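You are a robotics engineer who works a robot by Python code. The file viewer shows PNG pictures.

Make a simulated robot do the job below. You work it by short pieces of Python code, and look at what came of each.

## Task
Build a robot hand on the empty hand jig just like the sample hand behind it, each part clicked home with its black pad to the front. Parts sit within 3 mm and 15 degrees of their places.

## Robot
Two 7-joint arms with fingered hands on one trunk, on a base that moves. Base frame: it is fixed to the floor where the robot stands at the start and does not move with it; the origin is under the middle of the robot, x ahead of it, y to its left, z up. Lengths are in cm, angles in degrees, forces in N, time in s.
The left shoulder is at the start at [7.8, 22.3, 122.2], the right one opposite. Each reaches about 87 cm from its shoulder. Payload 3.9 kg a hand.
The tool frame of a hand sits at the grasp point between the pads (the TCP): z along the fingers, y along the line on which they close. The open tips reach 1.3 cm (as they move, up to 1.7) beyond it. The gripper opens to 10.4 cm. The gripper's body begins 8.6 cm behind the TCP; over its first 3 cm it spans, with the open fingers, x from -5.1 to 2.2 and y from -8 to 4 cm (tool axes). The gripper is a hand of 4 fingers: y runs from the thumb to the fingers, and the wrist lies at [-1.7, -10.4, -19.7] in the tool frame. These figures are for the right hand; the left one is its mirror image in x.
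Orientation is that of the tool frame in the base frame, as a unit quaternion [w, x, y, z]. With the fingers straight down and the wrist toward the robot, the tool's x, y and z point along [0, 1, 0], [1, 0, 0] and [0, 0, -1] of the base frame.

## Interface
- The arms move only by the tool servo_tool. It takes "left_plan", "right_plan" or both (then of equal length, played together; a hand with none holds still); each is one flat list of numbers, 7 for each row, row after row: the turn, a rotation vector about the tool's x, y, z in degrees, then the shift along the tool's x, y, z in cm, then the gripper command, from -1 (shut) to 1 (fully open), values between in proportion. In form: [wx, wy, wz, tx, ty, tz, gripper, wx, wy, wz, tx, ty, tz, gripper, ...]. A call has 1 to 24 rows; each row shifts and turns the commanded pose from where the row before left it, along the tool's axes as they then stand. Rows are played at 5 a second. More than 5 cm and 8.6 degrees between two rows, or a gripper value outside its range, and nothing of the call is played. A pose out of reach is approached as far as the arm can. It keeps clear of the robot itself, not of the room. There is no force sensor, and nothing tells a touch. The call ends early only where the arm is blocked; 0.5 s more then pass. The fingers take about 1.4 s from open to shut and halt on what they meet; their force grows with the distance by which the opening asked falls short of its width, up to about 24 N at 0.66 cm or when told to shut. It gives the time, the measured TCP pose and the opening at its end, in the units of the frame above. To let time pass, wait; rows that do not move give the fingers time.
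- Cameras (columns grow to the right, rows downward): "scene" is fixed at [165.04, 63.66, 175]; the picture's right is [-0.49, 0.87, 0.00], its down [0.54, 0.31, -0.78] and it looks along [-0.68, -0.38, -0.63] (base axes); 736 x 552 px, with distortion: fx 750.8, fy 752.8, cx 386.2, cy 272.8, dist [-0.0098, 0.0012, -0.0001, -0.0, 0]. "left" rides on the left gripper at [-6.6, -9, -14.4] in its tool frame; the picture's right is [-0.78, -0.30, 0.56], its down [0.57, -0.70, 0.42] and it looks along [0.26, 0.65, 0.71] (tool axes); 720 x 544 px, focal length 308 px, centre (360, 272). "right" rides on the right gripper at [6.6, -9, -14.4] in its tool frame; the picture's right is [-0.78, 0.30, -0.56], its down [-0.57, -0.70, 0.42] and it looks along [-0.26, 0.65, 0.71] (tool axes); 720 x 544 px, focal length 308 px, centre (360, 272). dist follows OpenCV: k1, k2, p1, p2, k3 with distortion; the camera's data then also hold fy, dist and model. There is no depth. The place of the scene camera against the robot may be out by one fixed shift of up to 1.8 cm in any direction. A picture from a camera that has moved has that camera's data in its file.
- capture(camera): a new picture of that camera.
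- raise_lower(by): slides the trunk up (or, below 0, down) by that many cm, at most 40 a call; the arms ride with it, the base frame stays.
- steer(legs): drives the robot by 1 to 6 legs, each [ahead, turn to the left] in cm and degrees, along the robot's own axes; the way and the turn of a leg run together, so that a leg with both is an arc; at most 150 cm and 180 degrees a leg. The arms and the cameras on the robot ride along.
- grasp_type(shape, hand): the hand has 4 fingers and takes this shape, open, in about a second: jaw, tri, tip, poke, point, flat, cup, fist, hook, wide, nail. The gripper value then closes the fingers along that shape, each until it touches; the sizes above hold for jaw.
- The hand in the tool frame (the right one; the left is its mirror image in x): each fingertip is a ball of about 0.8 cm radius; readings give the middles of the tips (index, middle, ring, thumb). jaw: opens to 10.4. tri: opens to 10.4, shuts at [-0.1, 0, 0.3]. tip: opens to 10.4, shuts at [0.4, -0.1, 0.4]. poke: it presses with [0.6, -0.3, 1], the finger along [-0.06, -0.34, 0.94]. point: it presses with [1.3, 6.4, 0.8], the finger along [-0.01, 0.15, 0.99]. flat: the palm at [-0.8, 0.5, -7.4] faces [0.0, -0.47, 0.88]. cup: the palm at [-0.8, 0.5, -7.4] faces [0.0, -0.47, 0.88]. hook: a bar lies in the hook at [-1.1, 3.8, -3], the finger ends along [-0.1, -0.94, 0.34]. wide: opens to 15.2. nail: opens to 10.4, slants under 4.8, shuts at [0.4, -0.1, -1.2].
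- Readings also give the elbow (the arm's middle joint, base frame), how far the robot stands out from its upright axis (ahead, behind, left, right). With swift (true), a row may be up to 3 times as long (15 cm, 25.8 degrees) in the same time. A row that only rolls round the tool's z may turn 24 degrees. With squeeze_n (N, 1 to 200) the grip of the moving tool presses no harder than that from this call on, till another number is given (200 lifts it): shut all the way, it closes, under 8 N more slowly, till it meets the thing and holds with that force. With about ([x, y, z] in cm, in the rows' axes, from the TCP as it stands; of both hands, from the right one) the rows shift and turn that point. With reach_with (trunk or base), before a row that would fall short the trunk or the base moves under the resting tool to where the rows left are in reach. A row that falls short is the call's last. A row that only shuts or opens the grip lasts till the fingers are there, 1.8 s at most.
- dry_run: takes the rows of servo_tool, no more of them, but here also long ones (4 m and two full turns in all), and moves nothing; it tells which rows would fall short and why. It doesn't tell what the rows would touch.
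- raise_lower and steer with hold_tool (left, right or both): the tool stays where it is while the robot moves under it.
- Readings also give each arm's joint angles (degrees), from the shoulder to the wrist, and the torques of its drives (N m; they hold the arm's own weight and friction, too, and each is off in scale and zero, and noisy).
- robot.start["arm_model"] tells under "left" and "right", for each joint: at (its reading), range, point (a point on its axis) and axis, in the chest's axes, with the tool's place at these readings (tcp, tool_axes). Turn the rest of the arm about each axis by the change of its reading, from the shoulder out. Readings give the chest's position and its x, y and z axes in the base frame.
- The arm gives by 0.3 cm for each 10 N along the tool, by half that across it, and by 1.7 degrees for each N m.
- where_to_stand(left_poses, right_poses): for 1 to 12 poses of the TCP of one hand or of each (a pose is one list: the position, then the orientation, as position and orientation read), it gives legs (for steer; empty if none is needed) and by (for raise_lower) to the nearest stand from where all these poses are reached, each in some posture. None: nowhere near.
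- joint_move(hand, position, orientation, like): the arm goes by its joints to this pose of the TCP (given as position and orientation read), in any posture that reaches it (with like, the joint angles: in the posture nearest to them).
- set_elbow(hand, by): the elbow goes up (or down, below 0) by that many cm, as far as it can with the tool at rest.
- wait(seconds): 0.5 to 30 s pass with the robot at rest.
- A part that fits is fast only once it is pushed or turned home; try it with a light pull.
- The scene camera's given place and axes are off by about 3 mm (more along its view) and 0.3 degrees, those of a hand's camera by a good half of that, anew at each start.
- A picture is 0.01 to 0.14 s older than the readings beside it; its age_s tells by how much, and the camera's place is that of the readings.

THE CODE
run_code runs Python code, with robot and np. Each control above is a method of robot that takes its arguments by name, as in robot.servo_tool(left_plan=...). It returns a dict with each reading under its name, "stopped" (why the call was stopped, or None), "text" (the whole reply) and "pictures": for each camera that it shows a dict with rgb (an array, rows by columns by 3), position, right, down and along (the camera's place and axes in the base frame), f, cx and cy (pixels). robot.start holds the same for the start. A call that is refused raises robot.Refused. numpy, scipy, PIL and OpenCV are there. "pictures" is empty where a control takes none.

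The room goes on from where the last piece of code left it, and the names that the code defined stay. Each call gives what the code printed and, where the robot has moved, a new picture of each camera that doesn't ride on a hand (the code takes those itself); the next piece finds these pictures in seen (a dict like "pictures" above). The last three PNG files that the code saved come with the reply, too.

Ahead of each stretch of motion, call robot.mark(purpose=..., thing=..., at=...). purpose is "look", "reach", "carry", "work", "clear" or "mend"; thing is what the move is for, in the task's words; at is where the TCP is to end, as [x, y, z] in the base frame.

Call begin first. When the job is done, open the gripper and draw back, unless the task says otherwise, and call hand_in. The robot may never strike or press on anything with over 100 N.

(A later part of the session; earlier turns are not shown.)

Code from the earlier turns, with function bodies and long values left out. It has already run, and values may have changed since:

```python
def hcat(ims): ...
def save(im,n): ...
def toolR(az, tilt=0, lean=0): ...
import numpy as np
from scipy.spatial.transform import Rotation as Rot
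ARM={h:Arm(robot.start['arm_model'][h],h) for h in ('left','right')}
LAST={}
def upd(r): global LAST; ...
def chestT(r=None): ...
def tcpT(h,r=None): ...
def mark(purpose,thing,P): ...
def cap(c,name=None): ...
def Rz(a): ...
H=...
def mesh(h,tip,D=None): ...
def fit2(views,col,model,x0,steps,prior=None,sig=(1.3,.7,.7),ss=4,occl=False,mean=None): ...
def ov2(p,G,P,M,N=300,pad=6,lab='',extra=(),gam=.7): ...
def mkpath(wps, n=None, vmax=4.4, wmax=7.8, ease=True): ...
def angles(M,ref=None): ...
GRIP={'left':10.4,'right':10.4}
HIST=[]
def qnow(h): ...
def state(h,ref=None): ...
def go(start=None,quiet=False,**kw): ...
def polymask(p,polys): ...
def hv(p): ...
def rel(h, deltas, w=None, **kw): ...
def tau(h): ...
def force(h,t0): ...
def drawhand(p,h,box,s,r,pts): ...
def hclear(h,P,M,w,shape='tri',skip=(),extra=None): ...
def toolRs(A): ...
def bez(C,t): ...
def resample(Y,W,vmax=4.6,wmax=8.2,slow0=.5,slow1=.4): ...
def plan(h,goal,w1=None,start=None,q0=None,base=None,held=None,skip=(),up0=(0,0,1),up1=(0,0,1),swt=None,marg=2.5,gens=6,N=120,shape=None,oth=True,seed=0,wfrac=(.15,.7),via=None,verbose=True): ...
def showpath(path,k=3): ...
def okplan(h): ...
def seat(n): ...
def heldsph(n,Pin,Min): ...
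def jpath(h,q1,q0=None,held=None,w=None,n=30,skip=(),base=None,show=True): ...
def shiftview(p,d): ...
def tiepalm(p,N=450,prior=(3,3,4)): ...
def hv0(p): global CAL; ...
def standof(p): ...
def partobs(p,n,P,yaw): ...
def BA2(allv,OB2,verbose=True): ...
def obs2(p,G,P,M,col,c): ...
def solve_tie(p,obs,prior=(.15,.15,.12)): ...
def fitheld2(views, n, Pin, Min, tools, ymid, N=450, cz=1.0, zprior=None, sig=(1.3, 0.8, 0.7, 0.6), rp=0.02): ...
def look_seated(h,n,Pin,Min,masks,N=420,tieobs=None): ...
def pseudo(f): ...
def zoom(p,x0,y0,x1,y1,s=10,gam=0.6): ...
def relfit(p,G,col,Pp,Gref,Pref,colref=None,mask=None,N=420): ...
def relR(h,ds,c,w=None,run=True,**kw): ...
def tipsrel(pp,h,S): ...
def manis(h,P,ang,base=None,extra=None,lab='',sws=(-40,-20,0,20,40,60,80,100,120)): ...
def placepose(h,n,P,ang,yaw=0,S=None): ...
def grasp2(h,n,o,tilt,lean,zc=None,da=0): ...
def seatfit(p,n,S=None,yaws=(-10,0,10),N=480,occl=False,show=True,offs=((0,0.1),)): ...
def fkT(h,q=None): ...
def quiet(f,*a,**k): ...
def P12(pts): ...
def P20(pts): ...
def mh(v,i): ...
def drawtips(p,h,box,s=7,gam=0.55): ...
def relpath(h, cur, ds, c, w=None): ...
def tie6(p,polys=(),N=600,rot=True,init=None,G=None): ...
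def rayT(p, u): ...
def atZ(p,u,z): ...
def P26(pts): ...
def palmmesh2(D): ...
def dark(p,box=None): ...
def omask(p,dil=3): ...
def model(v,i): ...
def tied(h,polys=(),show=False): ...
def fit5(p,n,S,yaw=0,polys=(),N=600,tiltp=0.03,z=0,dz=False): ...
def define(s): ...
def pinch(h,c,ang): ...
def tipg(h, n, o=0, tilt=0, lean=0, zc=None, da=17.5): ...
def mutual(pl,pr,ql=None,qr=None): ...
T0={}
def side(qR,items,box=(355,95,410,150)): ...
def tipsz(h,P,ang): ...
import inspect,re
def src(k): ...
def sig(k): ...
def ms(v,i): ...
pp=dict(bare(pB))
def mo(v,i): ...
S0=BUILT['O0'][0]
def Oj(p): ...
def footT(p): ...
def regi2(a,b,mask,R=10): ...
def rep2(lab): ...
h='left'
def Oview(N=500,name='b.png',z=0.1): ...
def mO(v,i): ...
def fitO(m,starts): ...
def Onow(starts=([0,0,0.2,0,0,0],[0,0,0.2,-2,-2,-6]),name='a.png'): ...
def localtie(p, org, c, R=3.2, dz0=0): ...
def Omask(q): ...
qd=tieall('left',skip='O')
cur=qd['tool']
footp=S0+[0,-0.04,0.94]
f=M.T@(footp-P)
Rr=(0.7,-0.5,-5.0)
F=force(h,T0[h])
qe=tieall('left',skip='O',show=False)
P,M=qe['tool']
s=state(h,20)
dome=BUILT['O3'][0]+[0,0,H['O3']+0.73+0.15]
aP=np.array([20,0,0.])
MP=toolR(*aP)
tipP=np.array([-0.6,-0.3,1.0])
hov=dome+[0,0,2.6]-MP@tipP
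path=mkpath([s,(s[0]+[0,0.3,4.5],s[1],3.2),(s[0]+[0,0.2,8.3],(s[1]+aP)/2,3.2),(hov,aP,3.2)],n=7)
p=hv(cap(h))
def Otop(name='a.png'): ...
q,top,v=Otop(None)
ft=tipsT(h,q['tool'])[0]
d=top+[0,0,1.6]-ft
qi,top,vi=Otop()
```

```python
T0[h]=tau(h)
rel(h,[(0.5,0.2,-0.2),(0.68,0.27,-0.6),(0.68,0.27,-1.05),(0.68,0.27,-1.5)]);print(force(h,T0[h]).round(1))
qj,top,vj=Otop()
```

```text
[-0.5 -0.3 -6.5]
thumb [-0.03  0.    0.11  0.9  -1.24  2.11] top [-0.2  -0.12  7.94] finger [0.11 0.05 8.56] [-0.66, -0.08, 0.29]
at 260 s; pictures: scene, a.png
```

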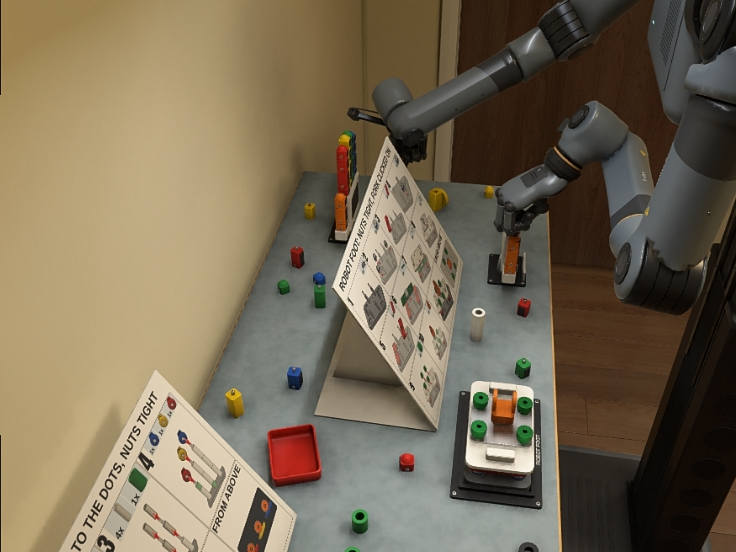

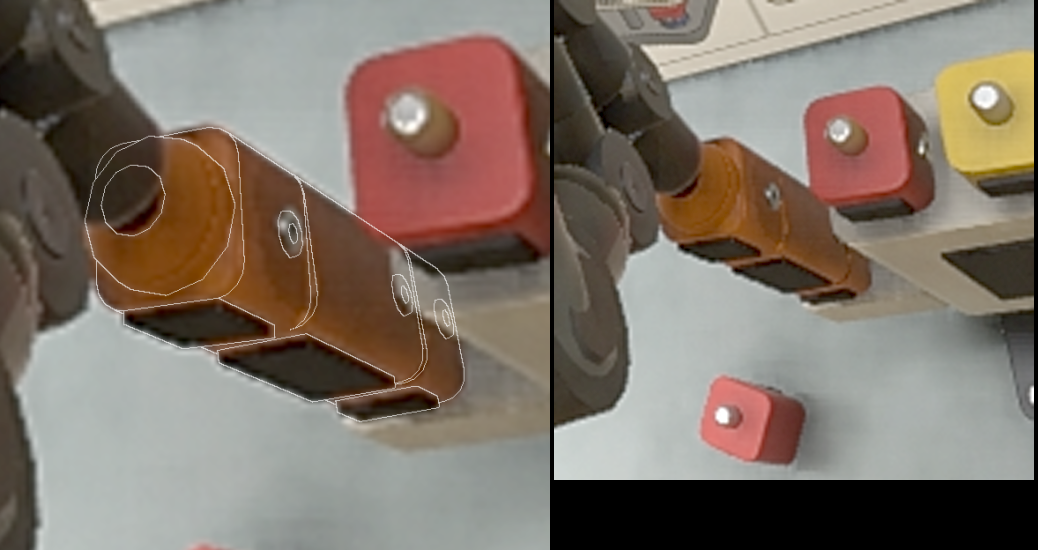

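```python
rel(h,[(0,0,0.4),(-0.2,-0.1,0.6),(-0.2,-0.1,0.3),(-0.17,-0.08,0.0),(-0.12,-0.04,-0.45)]);print(force(h,T0[h]).round(1))
qk,top,vk=Otop()
```

```text
[ -1.3   0.1 -14.6]
thumb [-0.03 -0.01  0.1   1.99 -0.66  2.15] top [-0.12 -0.28  7.92] finger [-0.2  -0.25  8.7 ] [-0.66, -0.18, 0.19]
at 261 s; pictures: scene, a.png
```

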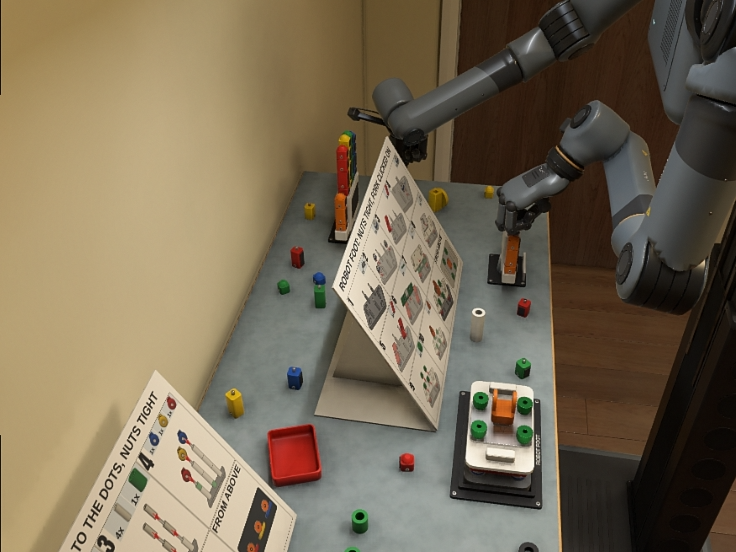

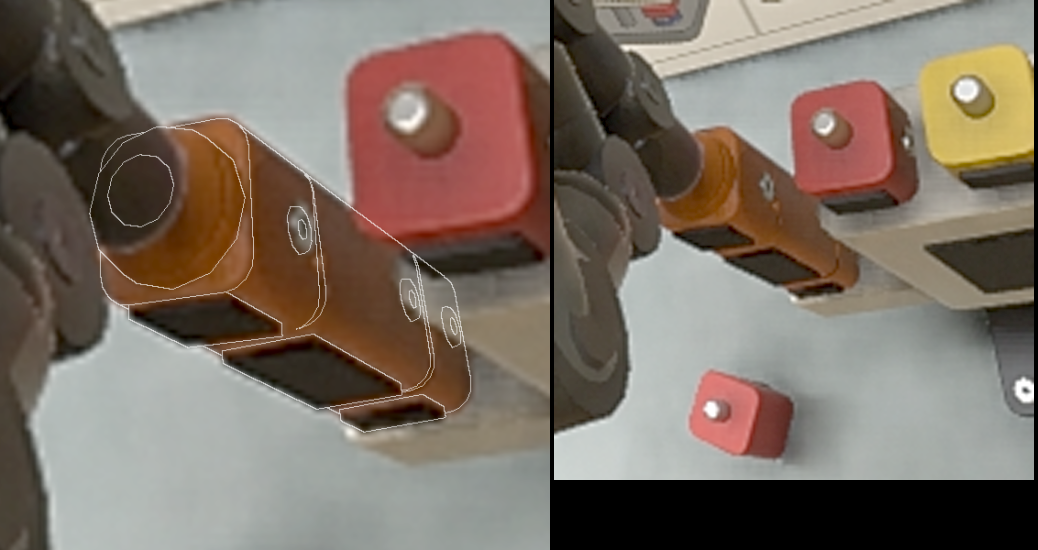

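```python
rel(h,[(0.08,0.16,-0.05),(0.16,0.3,-0.25),(0.2,0.36,-0.5)]);print(force(h,T0[h]).round(1))
ql_,top,vl=Otop()
```

```text
[ -1.1   1.1 -23.2]
thumb [-0.04  0.    0.06  0.74 -1.3   2.57] top [-0.22 -0.1   7.89] finger [-0.39 -0.01  8.67] [-0.55, -0.67, 0.09]
at 262 s; pictures: scene, a.png
```

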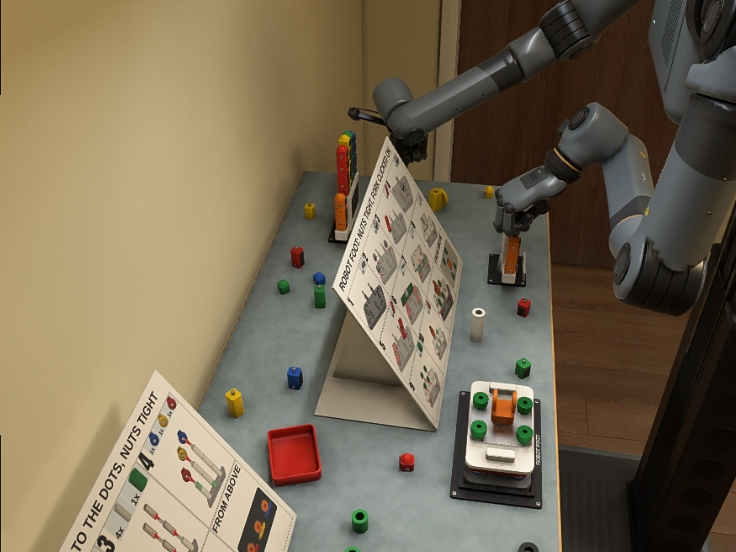

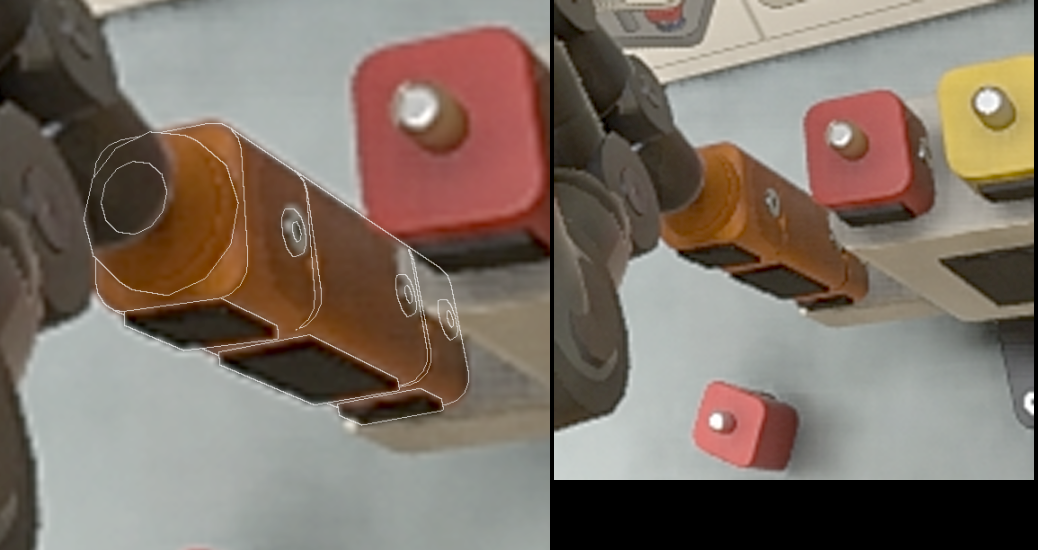

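```python
rel(h,[(0.12,0.05,0.0),(0.25,0.1,0.0)]);print(force(h,T0[h]).round(1))
qm,top,vm=Otop()
```

```text
[  1.8   0.7 -26.5]
thumb [-0.02  0.    0.07 -0.17  2.7   1.97] top [0.34 0.03 7.89] finger [ 0.23 -0.04  8.7 ] [-0.74, -0.23, 0.2]
at 263 s; pictures: scene, a.png
```

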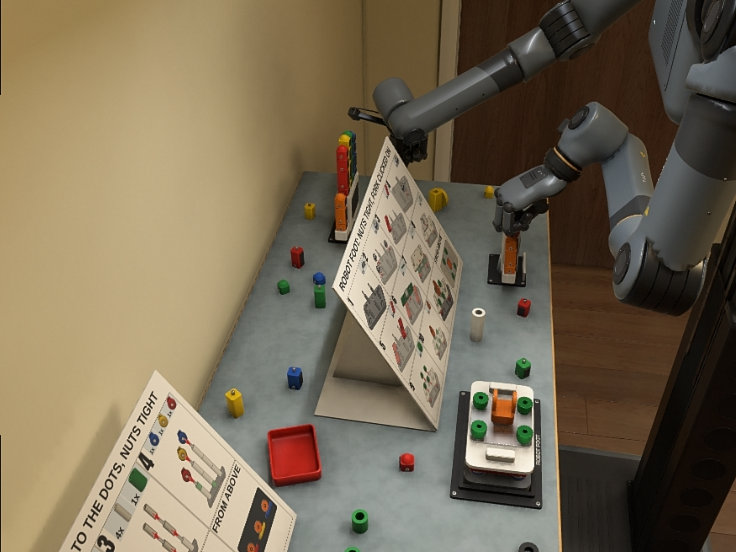

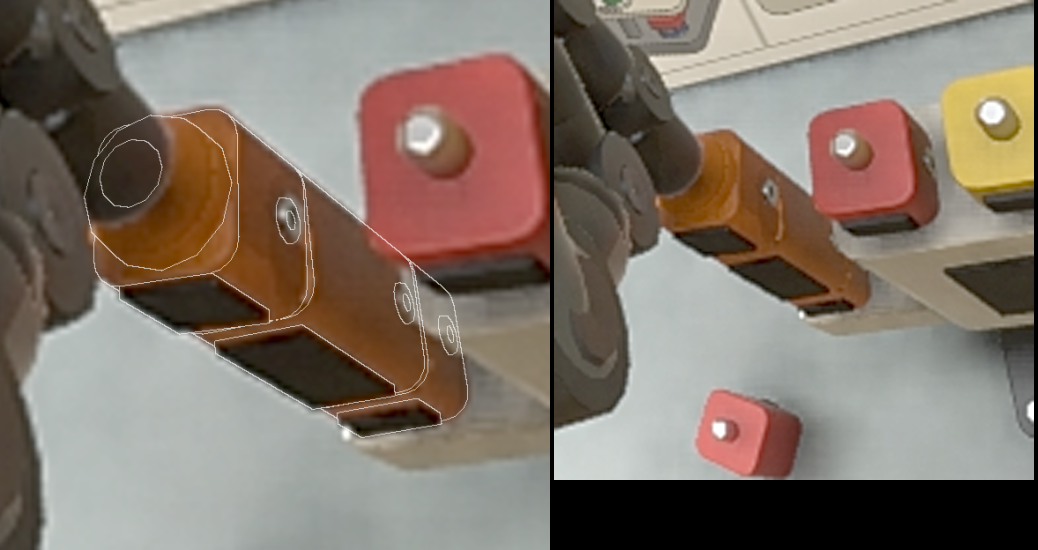

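```python
mark('clear',label('O3'),tcpT(h)[0]+[0,0,0.8])
rel(h,[(-0.25,-0.05,0.3),(-0.38,-0.1,0.8),(-0.42,-0.15,1.4),(-0.42,-0.15,2.3)]);print(force(h,T0[h]).round(1))
qn,top,vn=Otop()
def fkT(h,q,ch):
    t,Mc=ARM[h].fk(q)[:2];return ch[1]+ch[0]@t
for i,e in enumerate(HIST[:104]):
    hh,qa_,pth_,qb_,ch=e;P0_=fkT(hh,qa_,ch);P1_=fkT(hh,qb_,ch);aim=pth_[-1][0]
    if np.linalg.norm(aim[:2]-[8.3,34])<8 and aim[2]<101: print(i,hh[0],len(pth_),'w%.1f'%pth_[-1][2],'aim',aim.round(2).tolist(),'cmd %.2f'%(aim[2]-P0_[2]),'moved %.2f'%(P1_[2]-P0_[2]),'z %.2f'%P1_[2])
```

```text
[ 0.4 -0.1  0. ]
thumb [ 0.01 -0.01  0.22  1.08 -0.35 12.14] top [-0.04 -0.16  8.05] finger [-0.07  0.23  9.73] [-0.69, 0.06, 0.24]
10 l 24 w0.0 aim [8.08, 30.39, 98.41] cmd -22.52 moved -22.39 z 98.53
11 l 4 w0.0 aim [8.14, 30.59, 96.08] cmd -2.47 moved -2.43 z 96.12
12 l 5 w0.0 aim [8.04, 30.5, 94.59] cmd -1.58 moved -1.33 z 94.84
13 l 2 w0.0 aim [8.17, 30.51, 94.24] cmd -0.61 moved -0.09 z 94.76
14 l 3 w0.0 aim [7.94, 30.5, 95.94] cmd 1.29 moved 0.27 z 94.93
15 l 1 w5.0 aim [8.0, 30.59, 94.64] cmd -0.28 moved -0.03 z 94.89
19 r 17 w0.0 aim [8.18, 37.61, 93.94] cmd -5.96 moved -5.81 z 94.08
20 r 6 w0.0 aim [8.27, 37.5, 92.3] cmd -1.85 moved -1.57 z 92.58
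21 r 4 w0.0 aim [8.05, 37.68, 91.76] cmd -0.87 moved -0.30 z 92.33
22 r 2 w0.0 aim [8.1, 37.7, 91.81] cmd -0.45 moved -0.26 z 92.00
23 r 4 w0.0 aim [8.21, 37.88, 93.42] cmd 1.44 moved 0.62 z 92.59
24 r 5 w0.0 aim [8.08, 37.58, 90.44] cmd -2.37 moved -1.04 z 91.78
25 r 5 w0.0 aim [8.18, 37.93, 92.64] cmd 1.06 moved 0.28 z 91.86
26 r 4 w0.0 aim [8.31, 37.74, 92.0] cmd 0.20 moved -0.02 z 91.78
27 r 1 w3.4 aim [8.6, 37.87, 91.81] cmd 0.03 moved -0.37 z 91.41
29 l 13 w3.6 aim [8.26, 37.44, 95.1] cmd 5.87 moved 5.72 z 94.95
31 l 4 w3.2 aim [8.39, 37.27, 91.77] cmd -3.19 moved -3.20 z 91.75
33 l 1 w0.0 aim [8.11, 37.3, 91.85] cmd 0.12 moved 0.01 z 91.73
34 l 1 w0.0 aim [8.22, 36.98, 92.2] cmd 0.43 moved 0.16 z 91.93
35 l 1 w0.0 aim [8.22, 37.02, 92.45] cmd 0.43 moved 0.62 z 92.65
36 l 5 w0.0 aim [8.01, 36.85, 91.98] cmd -0.83 moved -0.44 z 92.36
38 l 5 w0.0 aim [7.95, 37.04, 92.2] cmd 0.09 moved -0.34 z 91.77
39 l 6 w4.5 aim [8.13, 38.06, 96.45] cmd 4.76 moved 4.55 z 96.24
40 l 8 w2.9 aim [8.06, 38.04, 91.83] cmd -4.54 moved -4.61 z 91.76
41 l 1 w0.0 aim [8.09, 37.93, 91.7] cmd -0.06 moved 0.03 z 91.80
42 l 5 w0.0 aim [8.22, 38.14, 91.96] cmd 0.14 moved -0.04 z 91.79
43 l 1 w0.0 aim [8.24, 38.09, 91.54] cmd -0.25 moved -0.12 z 91.66
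44 l 1 w0.0 aim [8.22, 38.08, 91.44] cmd -0.13 moved -0.14 z 91.43
45 l 1 w0.0 aim [8.19, 38.07, 91.29] cmd -0.15 moved -0.07 z 91.37
46 l 1 w0.0 aim [8.2, 37.91, 91.26] cmd -0.11 moved -0.01 z 91.37
47 l 2 w0.0 aim [8.21, 37.83, 92.27] cmd 0.84 moved 0.24 z 91.67
48 l 1 w3.4 aim [8.21, 37.96, 91.34] cmd -0.23 moved -0.02 z 91.55
50 r 17 w0.0 aim [8.12, 38.01, 96.47] cmd 5.42 moved 5.81 z 96.86
51 r 6 w0.0 aim [7.97, 38.01, 95.23] cmd -1.69 moved -1.77 z 95.16
52 r 2 w0.0 aim [8.2, 37.79, 94.58] cmd -0.62 moved -0.21 z 94.99
53 r 2 w0.0 aim [8.22, 37.87, 95.89] cmd 0.96 moved 0.21 z 95.15
54 r 1 w0.0 aim [8.29, 37.81, 95.34] cmd 0.18 moved 0.06 z 95.22
55 r 1 w3.6 aim [8.28, 37.81, 95.16] cmd -0.14 moved 0.18 z 95.48
59 l 24 w0.0 aim [8.72, 34.72, 100.09] cmd 13.66 moved 13.74 z 100.17
60 l 1 w0.0 aim [8.46, 34.36, 99.35] cmd -0.91 moved -0.82 z 99.44
61 l 8 w0.0 aim [8.41, 34.12, 97.99] cmd -1.23 moved -0.93 z 98.29
62 l 5 w0.0 aim [8.36, 34.12, 98.37] cmd 0.10 moved -0.13 z 98.14
63 l 2 w0.0 aim [8.39, 34.21, 97.95] cmd -0.18 moved -0.47 z 97.67
64 l 2 w0.0 aim [8.28, 34.06, 97.37] cmd -0.54 moved -0.11 z 97.80
65 l 2 w0.0 aim [8.33, 34.03, 98.41] cmd 0.74 moved 0.26 z 97.93
66 l 1 w3.4 aim [8.28, 34.12, 97.86] cmd -0.10 moved 0.11 z 98.07
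70 l 18 w0.0 aim [8.41, 31.33, 99.23] cmd 12.92 moved 13.04 z 99.35
71 l 6 w0.0 aim [8.62, 31.41, 98.13] cmd -1.22 moved -1.32 z 98.02
72 l 2 w0.0 aim [8.36, 31.32, 97.22] cmd -0.87 moved -0.32 z 97.76
73 l 2 w0.0 aim [8.43, 31.35, 98.47] cmd 0.83 moved 0.32 z 97.96
74 l 1 w0.0 aim [8.44, 31.37, 98.13] cmd 0.17 moved 0.12 z 98.08
75 l 1 w3.4 aim [8.39, 31.41, 98.2] cmd 0.13 moved 0.06 z 98.13
76 l 1 w2.8 aim [8.42, 31.4, 97.89] cmd -0.24 moved -0.38 z 97.76
77 l 1 w0.0 aim [8.55, 31.3, 97.9] cmd 0.05 moved -0.04 z 97.82
78 l 2 w0.0 aim [8.53, 31.57, 97.85] cmd 0.03 moved 0.09 z 97.90
79 l 1 w0.0 aim [8.47, 31.46, 97.75] cmd -0.07 moved -0.08 z 97.74
80 l 3 w0.0 aim [8.33, 31.42, 96.86] cmd -1.04 moved -0.38 z 97.52
81 l 2 w0.0 aim [8.34, 31.31, 98.29] cmd 0.97 moved 0.45 z 97.77
82 l 2 w0.0 aim [8.47, 31.31, 97.73] cmd -0.04 moved -0.07 z 97.70
83 l 1 w2.9 aim [8.38, 31.27, 97.88] cmd 0.18 moved 0.00 z 97.70
84 l 5 w0.1 aim [8.26, 31.39, 100.21] cmd 2.47 moved 2.30 z 100.04
85 l 3 w0.1 aim [8.14, 31.34, 99.39] cmd -0.65 moved -0.67 z 99.37
86 l 2 w0.1 aim [8.19, 31.55, 98.9] cmd -0.58 moved -0.30 z 99.18
87 l 1 w0.1 aim [8.18, 31.45, 98.79] cmd -0.39 moved -0.17 z 99.01
99 l 8 w0.0 aim [8.55, 26.94, 99.59] cmd -18.29 moved -18.33 z 99.54
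100 l 6 w0.0 aim [8.54, 26.92, 98.28] cmd -0.86 moved -0.86 z 98.29
101 l 3 w0.0 aim [8.57, 26.81, 97.38] cmd -1.17 moved -0.50 z 98.05
102 l 1 w0.0 aim [8.45, 26.89, 97.83] cmd -0.17 moved 0.00 z 98.00
103 l 2 w0.0 aim [8.44, 26.87, 99.08] cmd 1.12 moved 0.47 z 98.43
at 264 s; pictures: scene, a.png
```

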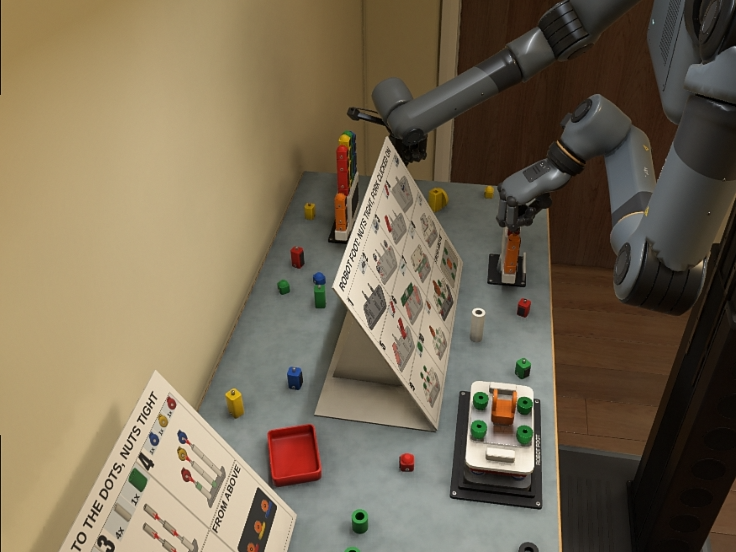

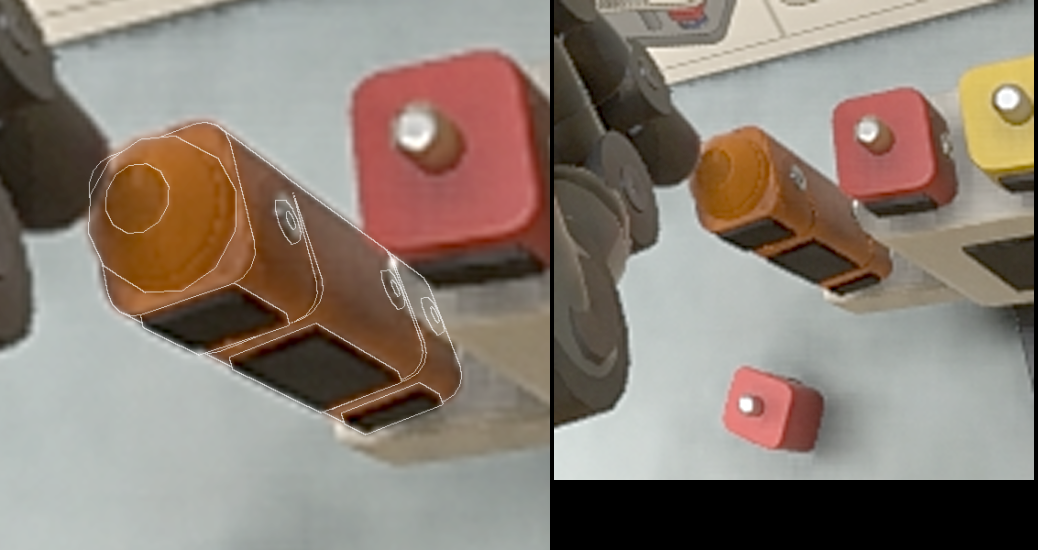

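```python
define('''
def armsph(h,q,base):
    C,r=spheres(ARM[h],q[None]);return base[1]+C[0]@base[0].T,r
def pairclr(gl,gr,ql,qr,base,wl=1.5,wr=1.5):
    Cl,rl=handsph('left',(gl[0],toolR(*gl[1])),w=wl);Cr,rr=handsph('right',(gr[0],toolR(*gr[1])),w=wr)
    dh=(np.linalg.norm(Cl[:,None]-Cr[None],axis=-1)-rl[:,None]-rr[None]).min()
    if ql is None: return dh,99
    A,ra=armsph('left',ql,base);B,rb=armsph('right',qr,base);k=np.linalg.norm(A-gl[0],axis=1)>9;j=np.linalg.norm(B-gr[0],axis=1)>9
    A2,ra2=np.vstack([A[k],Cl]),np.r_[ra[k],rl];B2,rb2=np.vstack([B[j],Cr]),np.r_[rb[j],rr]
    D=np.linalg.norm(A2[:,None]-B2[None],axis=-1)-ra2[:,None]-rb2[None];D[k.sum():,j.sum():]=99
    return dh,D.min()
def stackclr(h,g,c,w=1.5):
    C,r=handsph(h,(g[0],toolR(*g[1])),w=w);far=np.linalg.norm(C-c,axis=1)>3.3
    body=boxd(C,S0+[-0.07,0,3.6],np.array([1.03,0.92,3.65]))-r;dm=np.linalg.norm(C-(S0+[0,0,7.2]),axis=1)-0.8-r
    return np.minimum(body,dm)[far].min()
''')
base=chestT();cL=S0+[-0.07,0,1.1];cR=S0+[-0.07,0,4.5]
for pad,o in ((0,0),(180,0)):
  for lr in (-15,-8,0,8,15):
    gr=pinchat('right',cR,pad,o,-6 if pad==0 else 0,lr);out=[]
    for ll in (-40,-50,-60,-70):
        gl=pinchat('left',cL,0,0,-6,ll);out.append(round(float(pairclr(gl,gr,None,None,base,1.5,3.0)[0]),1))
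    D=hclear('right',gr[0],toolR(*gr[1]),3.0,'tip',skip=('O0','O1','O3'))
    print(pad,lr,gr[1].round(0),'wrist',(gr[0]+toolR(*gr[1])@[-1.7,-10.4,-19.7]).round(0),'stack %.2f built %.2f card %.1f'%(stackclr('right',gr,cR),D['built'],D['card']),out)
```

```text
0 -15 [-19. -11. -12.] wrist [ -4.  44. 113.] stack -0.15 built -0.25 card 10.1 [-0.7, -0.2, 0.3, 0.6]
0 -8 [-19.  -8.  -6.] wrist [ -4.  42. 114.] stack 0.00 built -0.22 card 10.0 [-0.7, -0.2, 0.3, 0.7]
0 0 [-19.  -6.   2.] wrist [ -4.  39. 114.] stack 0.23 built -0.53 card 10.0 [-0.7, -0.2, 0.3, 0.7]
0 8 [-19.  -3.  10.] wrist [ -4.  36. 114.] stack 0.37 built -0.61 card 10.0 [-0.6, -0.2, 0.3, 0.7]
0 15 [-20.  -1.  16.] wrist [ -4.  34. 114.] stack 0.37 built -1.02 card 9.9 [-0.6, -0.2, 0.3, 0.8]
180 -15 [160.  -5. -14.] wrist [ 19.  31. 114.] stack -0.17 built -0.26 card 8.4 [-0.4, 0.0, 0.5, 1.0]
180 -8 [161.  -3.  -8.] wrist [ 19.  33. 115.] stack -0.02 built -0.00 card 8.7 [-0.4, 0.0, 0.5, 1.0]
180 0 [161.   0.   0.] wrist [ 19.  36. 115.] stack 0.09 built 0.20 card 9.0 [-0.7, 0.0, 0.5, 0.9]
180 8 [161.   3.   8.] wrist [ 19.  39. 115.] stack 0.10 built 0.20 card 9.1 [-1.3, -0.3, 0.5, 0.9]
180 15 [160.   5.  14.] wrist [ 19.  41. 115.] stack 0.09 built 0.20 card 8.9 [-2.1, -0.7, 0.2, 0.9]
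at 264 s; pictures: none, as the robot has not moved
```

```python
mark('mend',label('O0'),S0+[0,0.4,1.4]);rel(h,[(0,0,0.7,0)]);shape(h,'tip');GRIP[h]=10.4
cur=qn['tool'];cur=(tcpT(h)[0]+qn['tool'][0]-hv(qn)['tool'][0] if 0 else tieall(h,skip='O',show=False)['tool'][0],tcpT(h)[1])
gK=pinchat('left',S0+[-0.07,0,1.3],9,0,-6,-17);print(gK)
s=(cur[0],angles(cur[1],20),6.0)
path=mkpath([s,(np.r_[gK[0][:2]+[0,0.5],98.6],gK[1],3.6),(gK[0]+[0,0.3,2.5],gK[1],3.3),(gK[0],gK[1],3.0)],n=8,vmax=3.0)
print(rowclr(h,path,start=(*cur,6),skip=('O0',),key=None),[round(float(stackclr(h,(P,angles(M,20)),P,w=w)),1) for P,M,w in path]);simcheck(h,qnow(h),path,chestT(),(*cur,3.2),skip=('O0','O1','O3'))
go(start={h:cur},left=path)
q=tieall(h,skip='O');print((tipsT(h,q['tool'])[[0,3]]-S0).round(2))
m=Omask(q);v=fitO(m,[[0,0,0.3,1,0,12],[0,0,0.3,0,0,8]]);save(hcat([ov2(m,*mO(v,0),N=600,pad=14,gam=0.65),zoom(q,300,200,460,400,s=3)]),'a.png')
```

```text
tip 9.76 [[-1.19, 5.75, 0.47], [1.17, -0.26, -4.48], [3.01, -0.69, -5.34], [-0.04, -5.58, 0.22]] None
(array([ 8.18, 38.08, 92.16]), array([ 28.9 ,   0.04, -18.  ]))
[3.0, 2.8, 2.3, 1.0, 0.3, 0.2, 0.1, 0.0] [3.2, 2.8, 2.9, 2.4, 1.0, 0.6, 0.5, 0.3]
 left 8 rows err 0.02 comfort 12.0 end [  4.  24. -87.  99. -35. -82. 133.] sw 14.0 arm {'built': 1.2} hand {'built': 0.01} held 
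left P[ 8.16 37.96 92.14] ang[ 28.9  -0.1 -18. ] w3.08 sw13 q[  4.  24. -87.  98. -36. -82. 132.] zc145.9 {'built': 1.2} err[-0.03 -0.12 -0.02] [ 0.1 -0.1  0. ]
tie [ 0.06  0.17 -0.04] [-0.3 -0.  -0.1] sd [0.03 0.01 0.04] {'jfl': [-0.3, -0.2], 'jfr': [0.4, 0.1], 'R0': [-0.1, 0.1], 'Y0': [-0.0, 0.0], 'B0': [-0.1, 0.2], 'palm': [0.2, -0.3]} tool [ 8.23 38.15 92.08]
[[ 2.35  0.69  1.26]
 [-2.2  -0.71  1.09]]
[(307, [-0.03, -0.1, 0.45, 0.85, -1.25, 13.72]), (318, [-0.05, -0.11, 0.48, 0.89, -1.32, 13.86])]
at 268 s; pictures: scene, a.png
```

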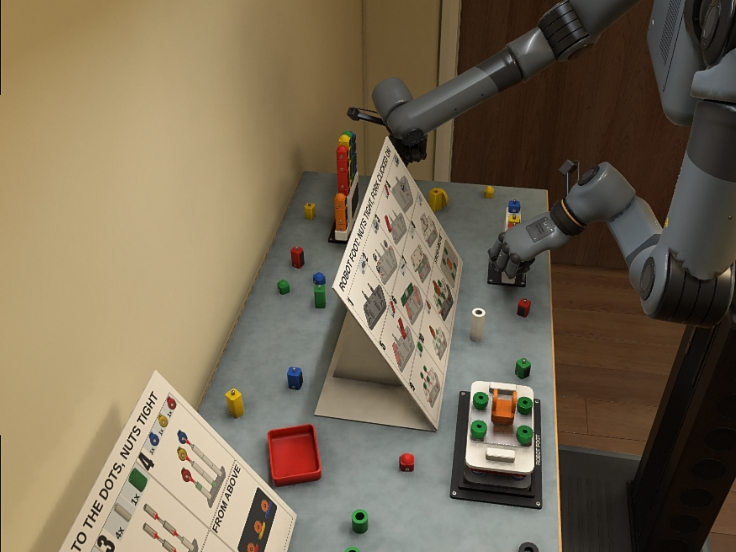

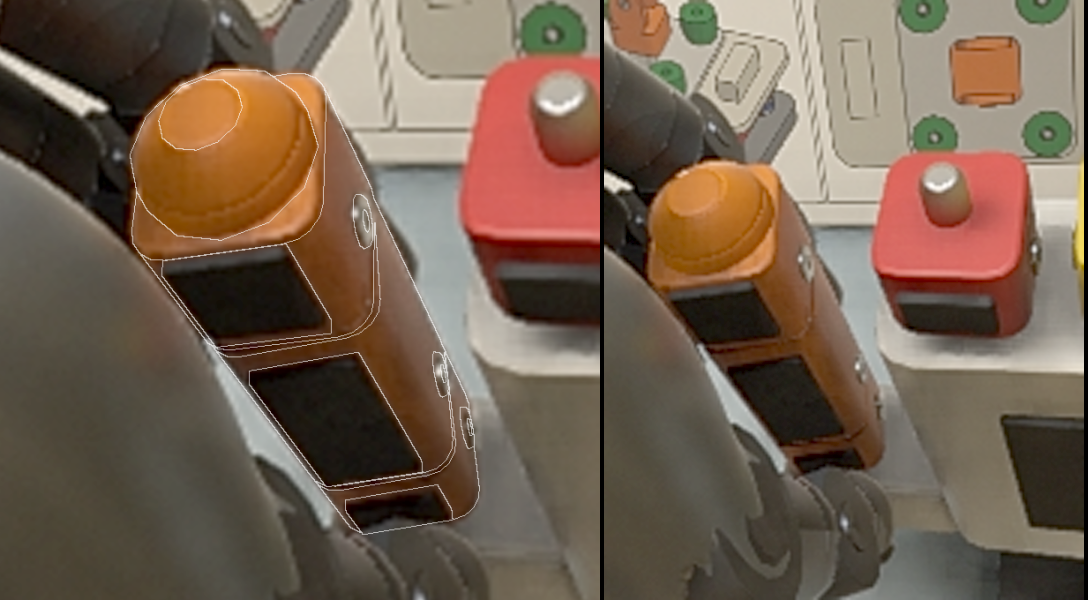

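```python
mn=sphmask(bare(qn),(qn['tool'][0]+np.array(qn['read']['left_fingertips'])@qn['tool'][1].T)[[0,3]],np.array([1.0,1.7]))
def mG(v,i,S=S0): return (catmesh([(mesh(1.6),np.zeros(3),Rz(180)),(mesh(3.6),np.array([0,0,1.6+v[6]]),Rz(180+v[8])),(mesh(1.9,True),np.array([0,0,5.2+v[6]+v[7]]),Rz(180+v[9]))]),S+v[:3],Rot.from_rotvec([v[3],v[4],0],degrees=True).as_matrix()@Rz(v[5]))
x0=np.array([0,0,0.2,1,-0.5,12.5,0,0,-1,-4.5])
for vs in ([m,mn],[m],[mn]):
    v,c=fit2(vs,'O',mG,x0,[0.03]*3+[.3,.3,1.,0.03,0.03,1,1],prior=(15,15,0.5,0.05,0.05,0.01,0.5,0.5,0.05,0.05),sig=(2,1.3,0.8),ss=4,mean=x0);print(v.round(2),round(c))
    if len(vs)==2: save(hcat([ov2(p,*mG(v,0),N=650,pad=8,gam=0.65) for p in vs]),'a.png')
Ss=np.array([40.77,29.06,90.65]);x1=np.array([0,0,0.04,-0.8,-1.1,0,0,0,0,0.])
v,c=fit2([pp],'O',lambda v,i:mG(v,i,Ss),x1,[0.03]*3+[.3,.3,1.,0.03,0.03,1,1],prior=(1,1,0.5,0.05,0.05,0.01,0.5,0.5,0.5,0.5),sig=(2.5,1.3,0.8),ss=2,mean=x1);print('sample',v.round(2),round(c))
```

```text
[-0.03 -0.08  0.42  0.22 -0.17 13.22 -0.11 -0.07 -1.78 -5.  ] 391
[-0.04 -0.1   0.56  0.74 -1.13 14.29 -0.11 -0.04 -1.42 -5.98] 305
[ 0.02 -0.01  0.15  1.52 -0.86 11.39  0.14  0.04 -0.62 -3.55] 81
sample [-0.05  0.04  0.13 -0.12 -0.29  0.11 -0.1  -0.05 -0.31 -0.58] 2506
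at 268 s; pictures: a.png
```

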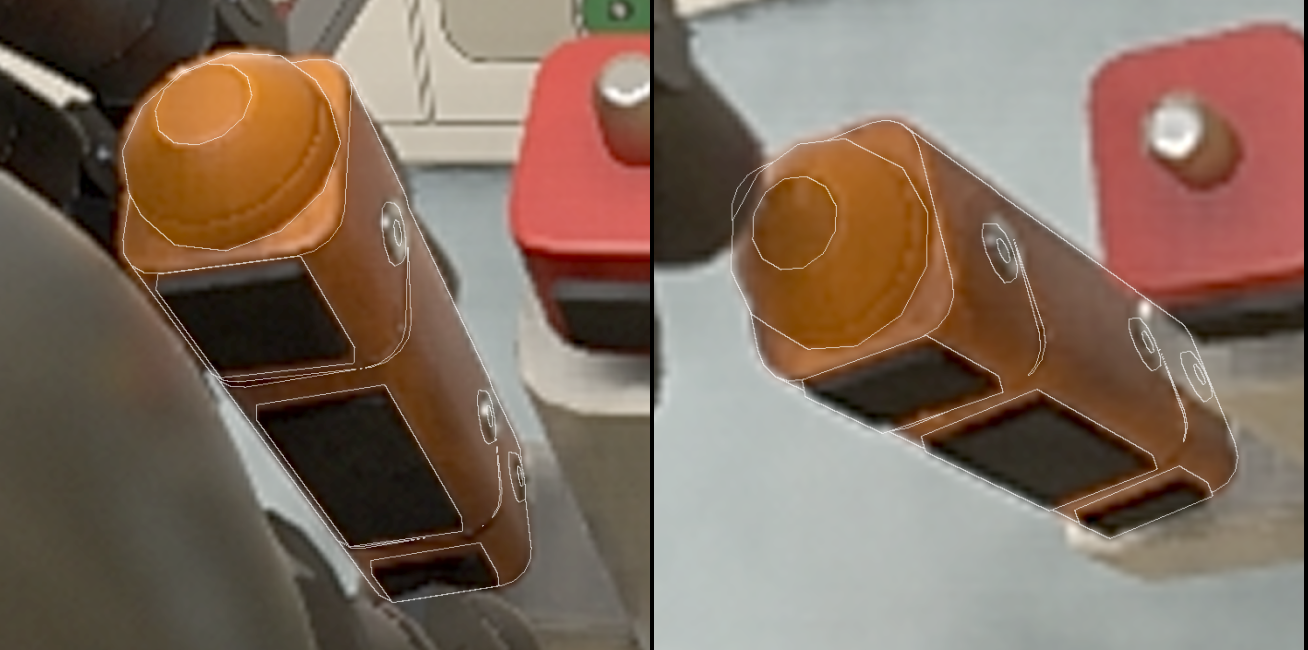

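```python
GO=catmesh([(mesh(1.6),np.zeros(3),Rz(180)),(mesh(3.6),np.array([0,0,1.5]),Rz(180-1.5)),(mesh(1.9,True),np.array([0,0,5.03]),Rz(180-5))])
def lean(x0s=([0,0,0.4,0,0,2],),name='a.png',z=0.42):
    q=tieall('left',skip='O',show=False);m=Omask(q);res=[]
    for x0 in x0s:
        v,c=fit2([m],'O',mO,x0,[0.04]*3+[.4,.4,1.],prior=(20,20,8,0.01,0.01,0.003),sig=(4,2.5,1.3,0.8),ss=3,mean=np.array([-0.03,-0.07,z,0,0,0.]));res.append((c,v))
    c,v=min(res,key=lambda r:r[0]);print('lean',v[3:5].round(1),'yaw',v[5].round(1),'foot',v[:3].round(2),'cost',[round(r[0]) for r in res],'tool',q['tool'][0].round(2),'tips',(tipsT(h,q['tool'])[[0,3]]-S0).round(2).tolist(),LAST['left_fingertips'][3])
    if name: save(hcat([ov2(m,*mO(v,0),N=600,pad=14,gam=0.65),zoom(q,300,200,460,400,s=3)]),name)
    return q,v
_,vfree=lean(([0,0,0.4,1,0,12],),None)
mark('work',label('O0'),tcpT(h)[0]);T0[h]=tau(h)
rel(h,[(0,0,0.08,0)],squeeze_n=200);upd(robot.wait(seconds=2.0));print(force(h,T0[h]).round(1))
q,v=lean(([0,0,0.4,0,0,8],[0,0,0.4,-3,-3,2],[0,0,0.4,3,-2,12]))
```

```text
lean [ 0.4 -0.8] yaw 13.8 foot [-0.04 -0.11  0.53] cost [273] tool [ 8.23 38.15 92.08] tips [[2.35, 0.69, 1.26], [-2.2, -0.71, 1.09]] [0.04, -2.42, 0.35]
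[ 2.2  0.1 -0.3]
lean [ 0.2 -3.6] yaw 12.8 foot [-0.03 -0.06  0.59] cost [253, 263, 331] tool [ 8.19 38.08 92.18] tips [[1.37, 0.31, 1.46], [-1.73, -0.38, 1.26]] [0.12, -1.78, 0.24]
at 272 s; pictures: scene, a.png
```

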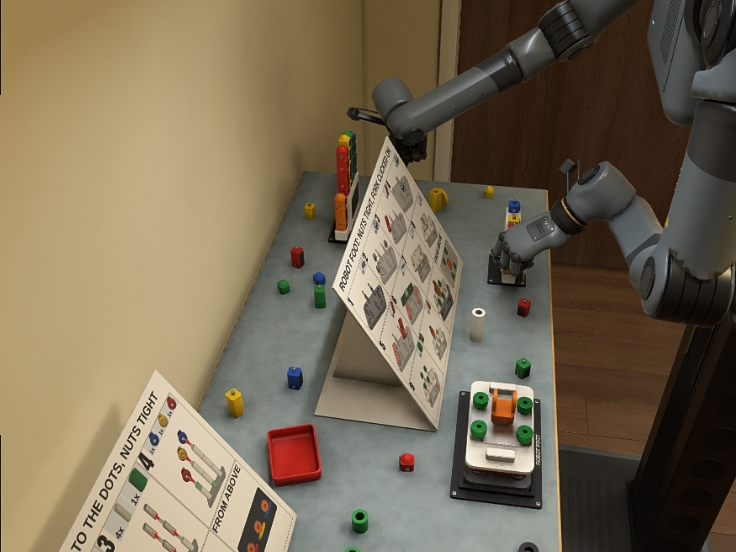

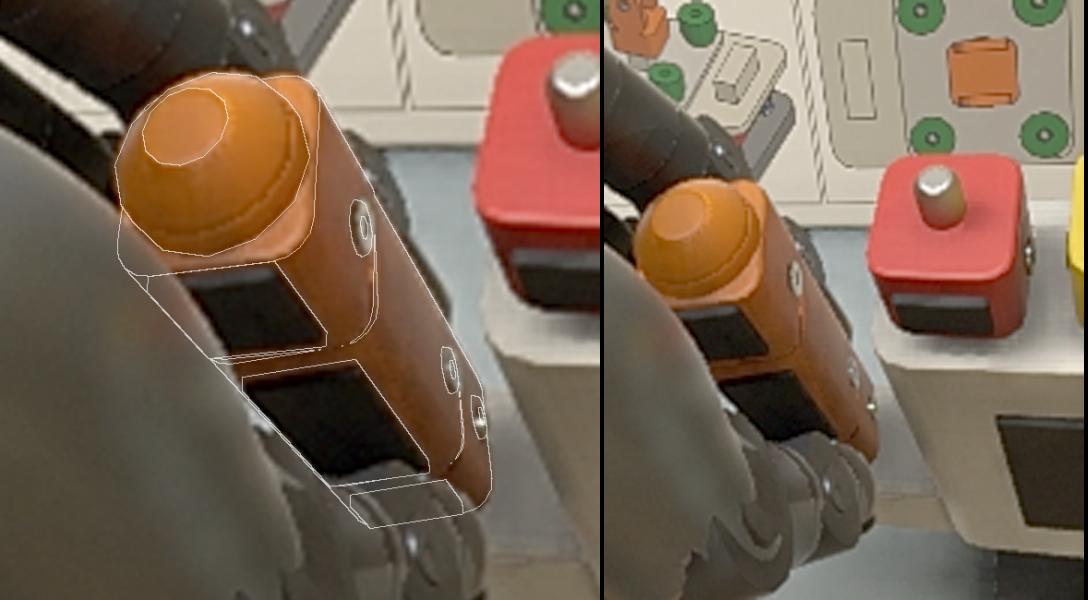

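```python
cur=q['tool']
path=relpath(h,cur,[(-0.04,0,-0.1,(0,1.5,-4.8)),(-0.08,0,-0.3,(0,3.0,-9.5))],S0+[0,0,0.2],w=0)
go(start={h:cur},quiet=True,left=path);print(force(h,T0[h]).round(1))
q,v=lean(([0,0,0.4,0,0,3],[0,0,0.4,2,-2,6]))
```

```text
[ 3.3  0.9 -3.8]
lean [ 0.4 -1.2] yaw 7.5 foot [-0.03 -0.08  0.45] cost [194, 210] tool [ 8.29 38.13 91.95] tips [[1.46, 0.14, 1.19], [-1.7, -0.21, 1.2]] [-0.05, -1.79, 0.2]
at 272 s; pictures: scene, a.png
```

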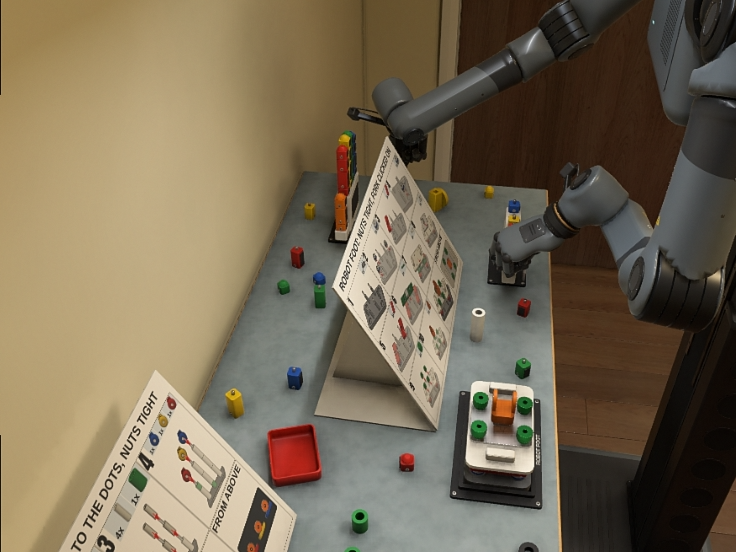

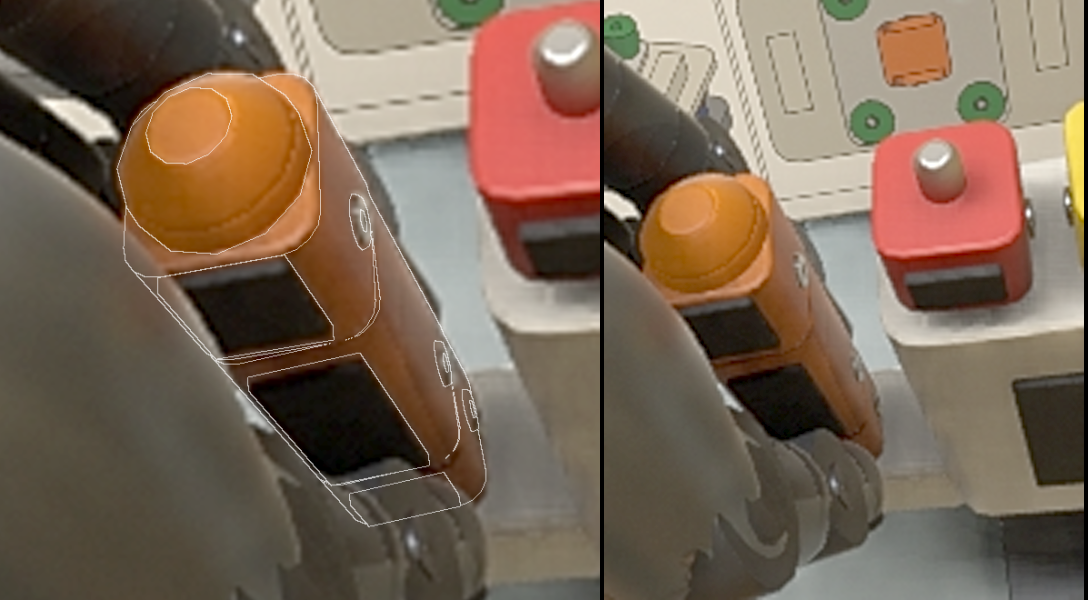

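```python
cur=q['tool']
path=relpath(h,cur,[(-0.15,-0.02,-0.15,(0,0.3,-2.0)),(-0.22,-0.03,-0.38,(0,0.6,-3.5))],S0+[0,0,0.2],w=0)
go(start={h:cur},quiet=True,left=path);print(force(h,T0[h]).round(1))
q,v=lean(([0,0,0.4,0,0,3],[0,0,0.3,1,-1,5]))
```

```text
[  1.6  -2.3 -12.5]
lean [ 0.4 -1.3] yaw 7.8 foot [-0.04 -0.08  0.47] cost [170, 171] tool [ 8.32 38.14 91.85] tips [[1.46, 0.06, 1.08], [-1.66, -0.24, 1.1]] [-0.2, -1.77, 0.26]
at 273 s; pictures: scene, a.png
```

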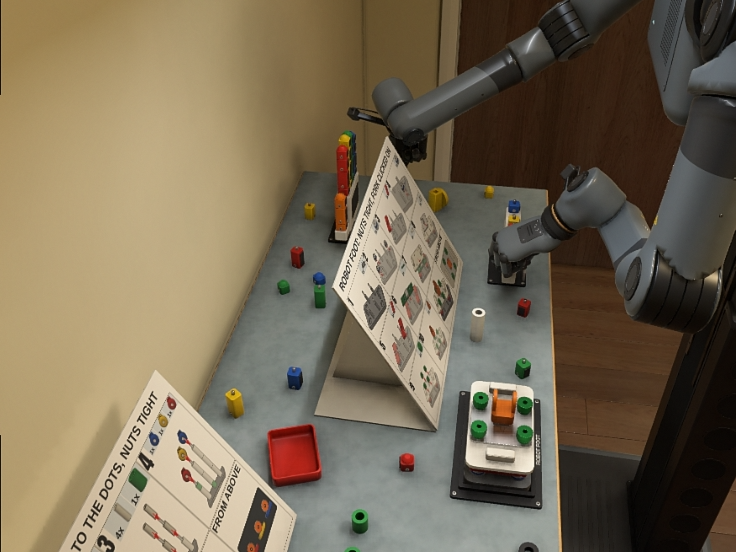

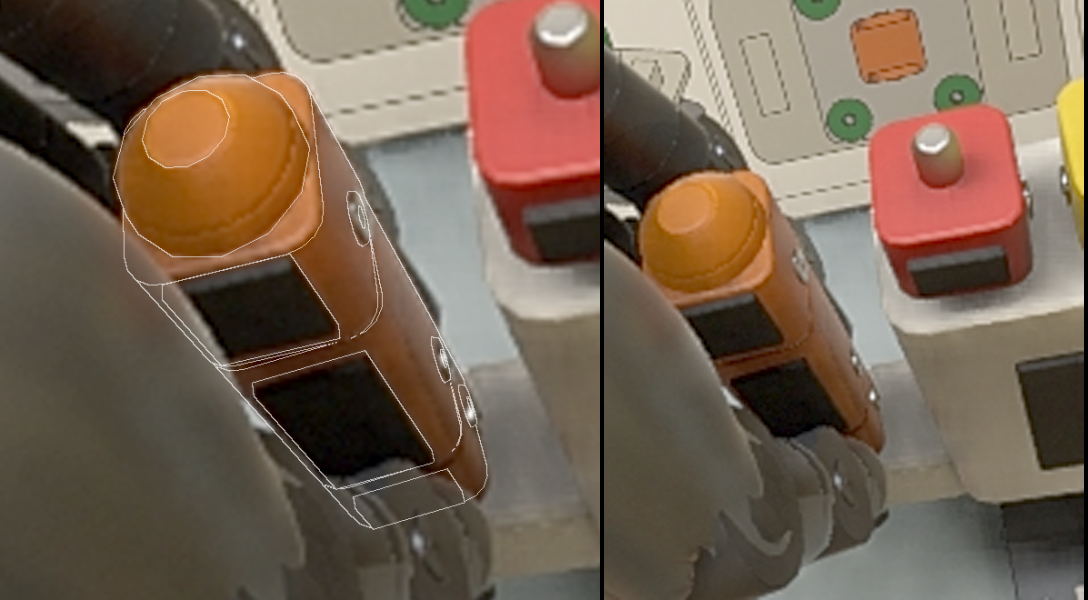

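```python
cur=q['tool']
path=relpath(h,cur,[(-0.05,0.05,-0.1,(0,0.4,-1.5)),(-0.08,0.08,-0.22,(0,0.7,-3.0)),(-0.08,0.08,-0.22,(0,0.7,-3.0))],S0+[0,0,0.2],w=0)
go(start={h:cur},quiet=True,left=path);print(force(h,T0[h]).round(1))
q,v=lean(([0,0,0.4,0,0,3],[0,0,0.3,1,-1,7]))
```

```text
[  1.7  -3.3 -15.7]
lean [ 0.2 -1.1] yaw 7.8 foot [-0.04 -0.08  0.43] cost [169, 170] tool [ 8.33 38.17 91.82] tips [[1.45, 0.01, 1.04], [-1.68, -0.12, 1.07]] [-0.2, -1.77, 0.26]
at 274 s; pictures: scene, a.png
```

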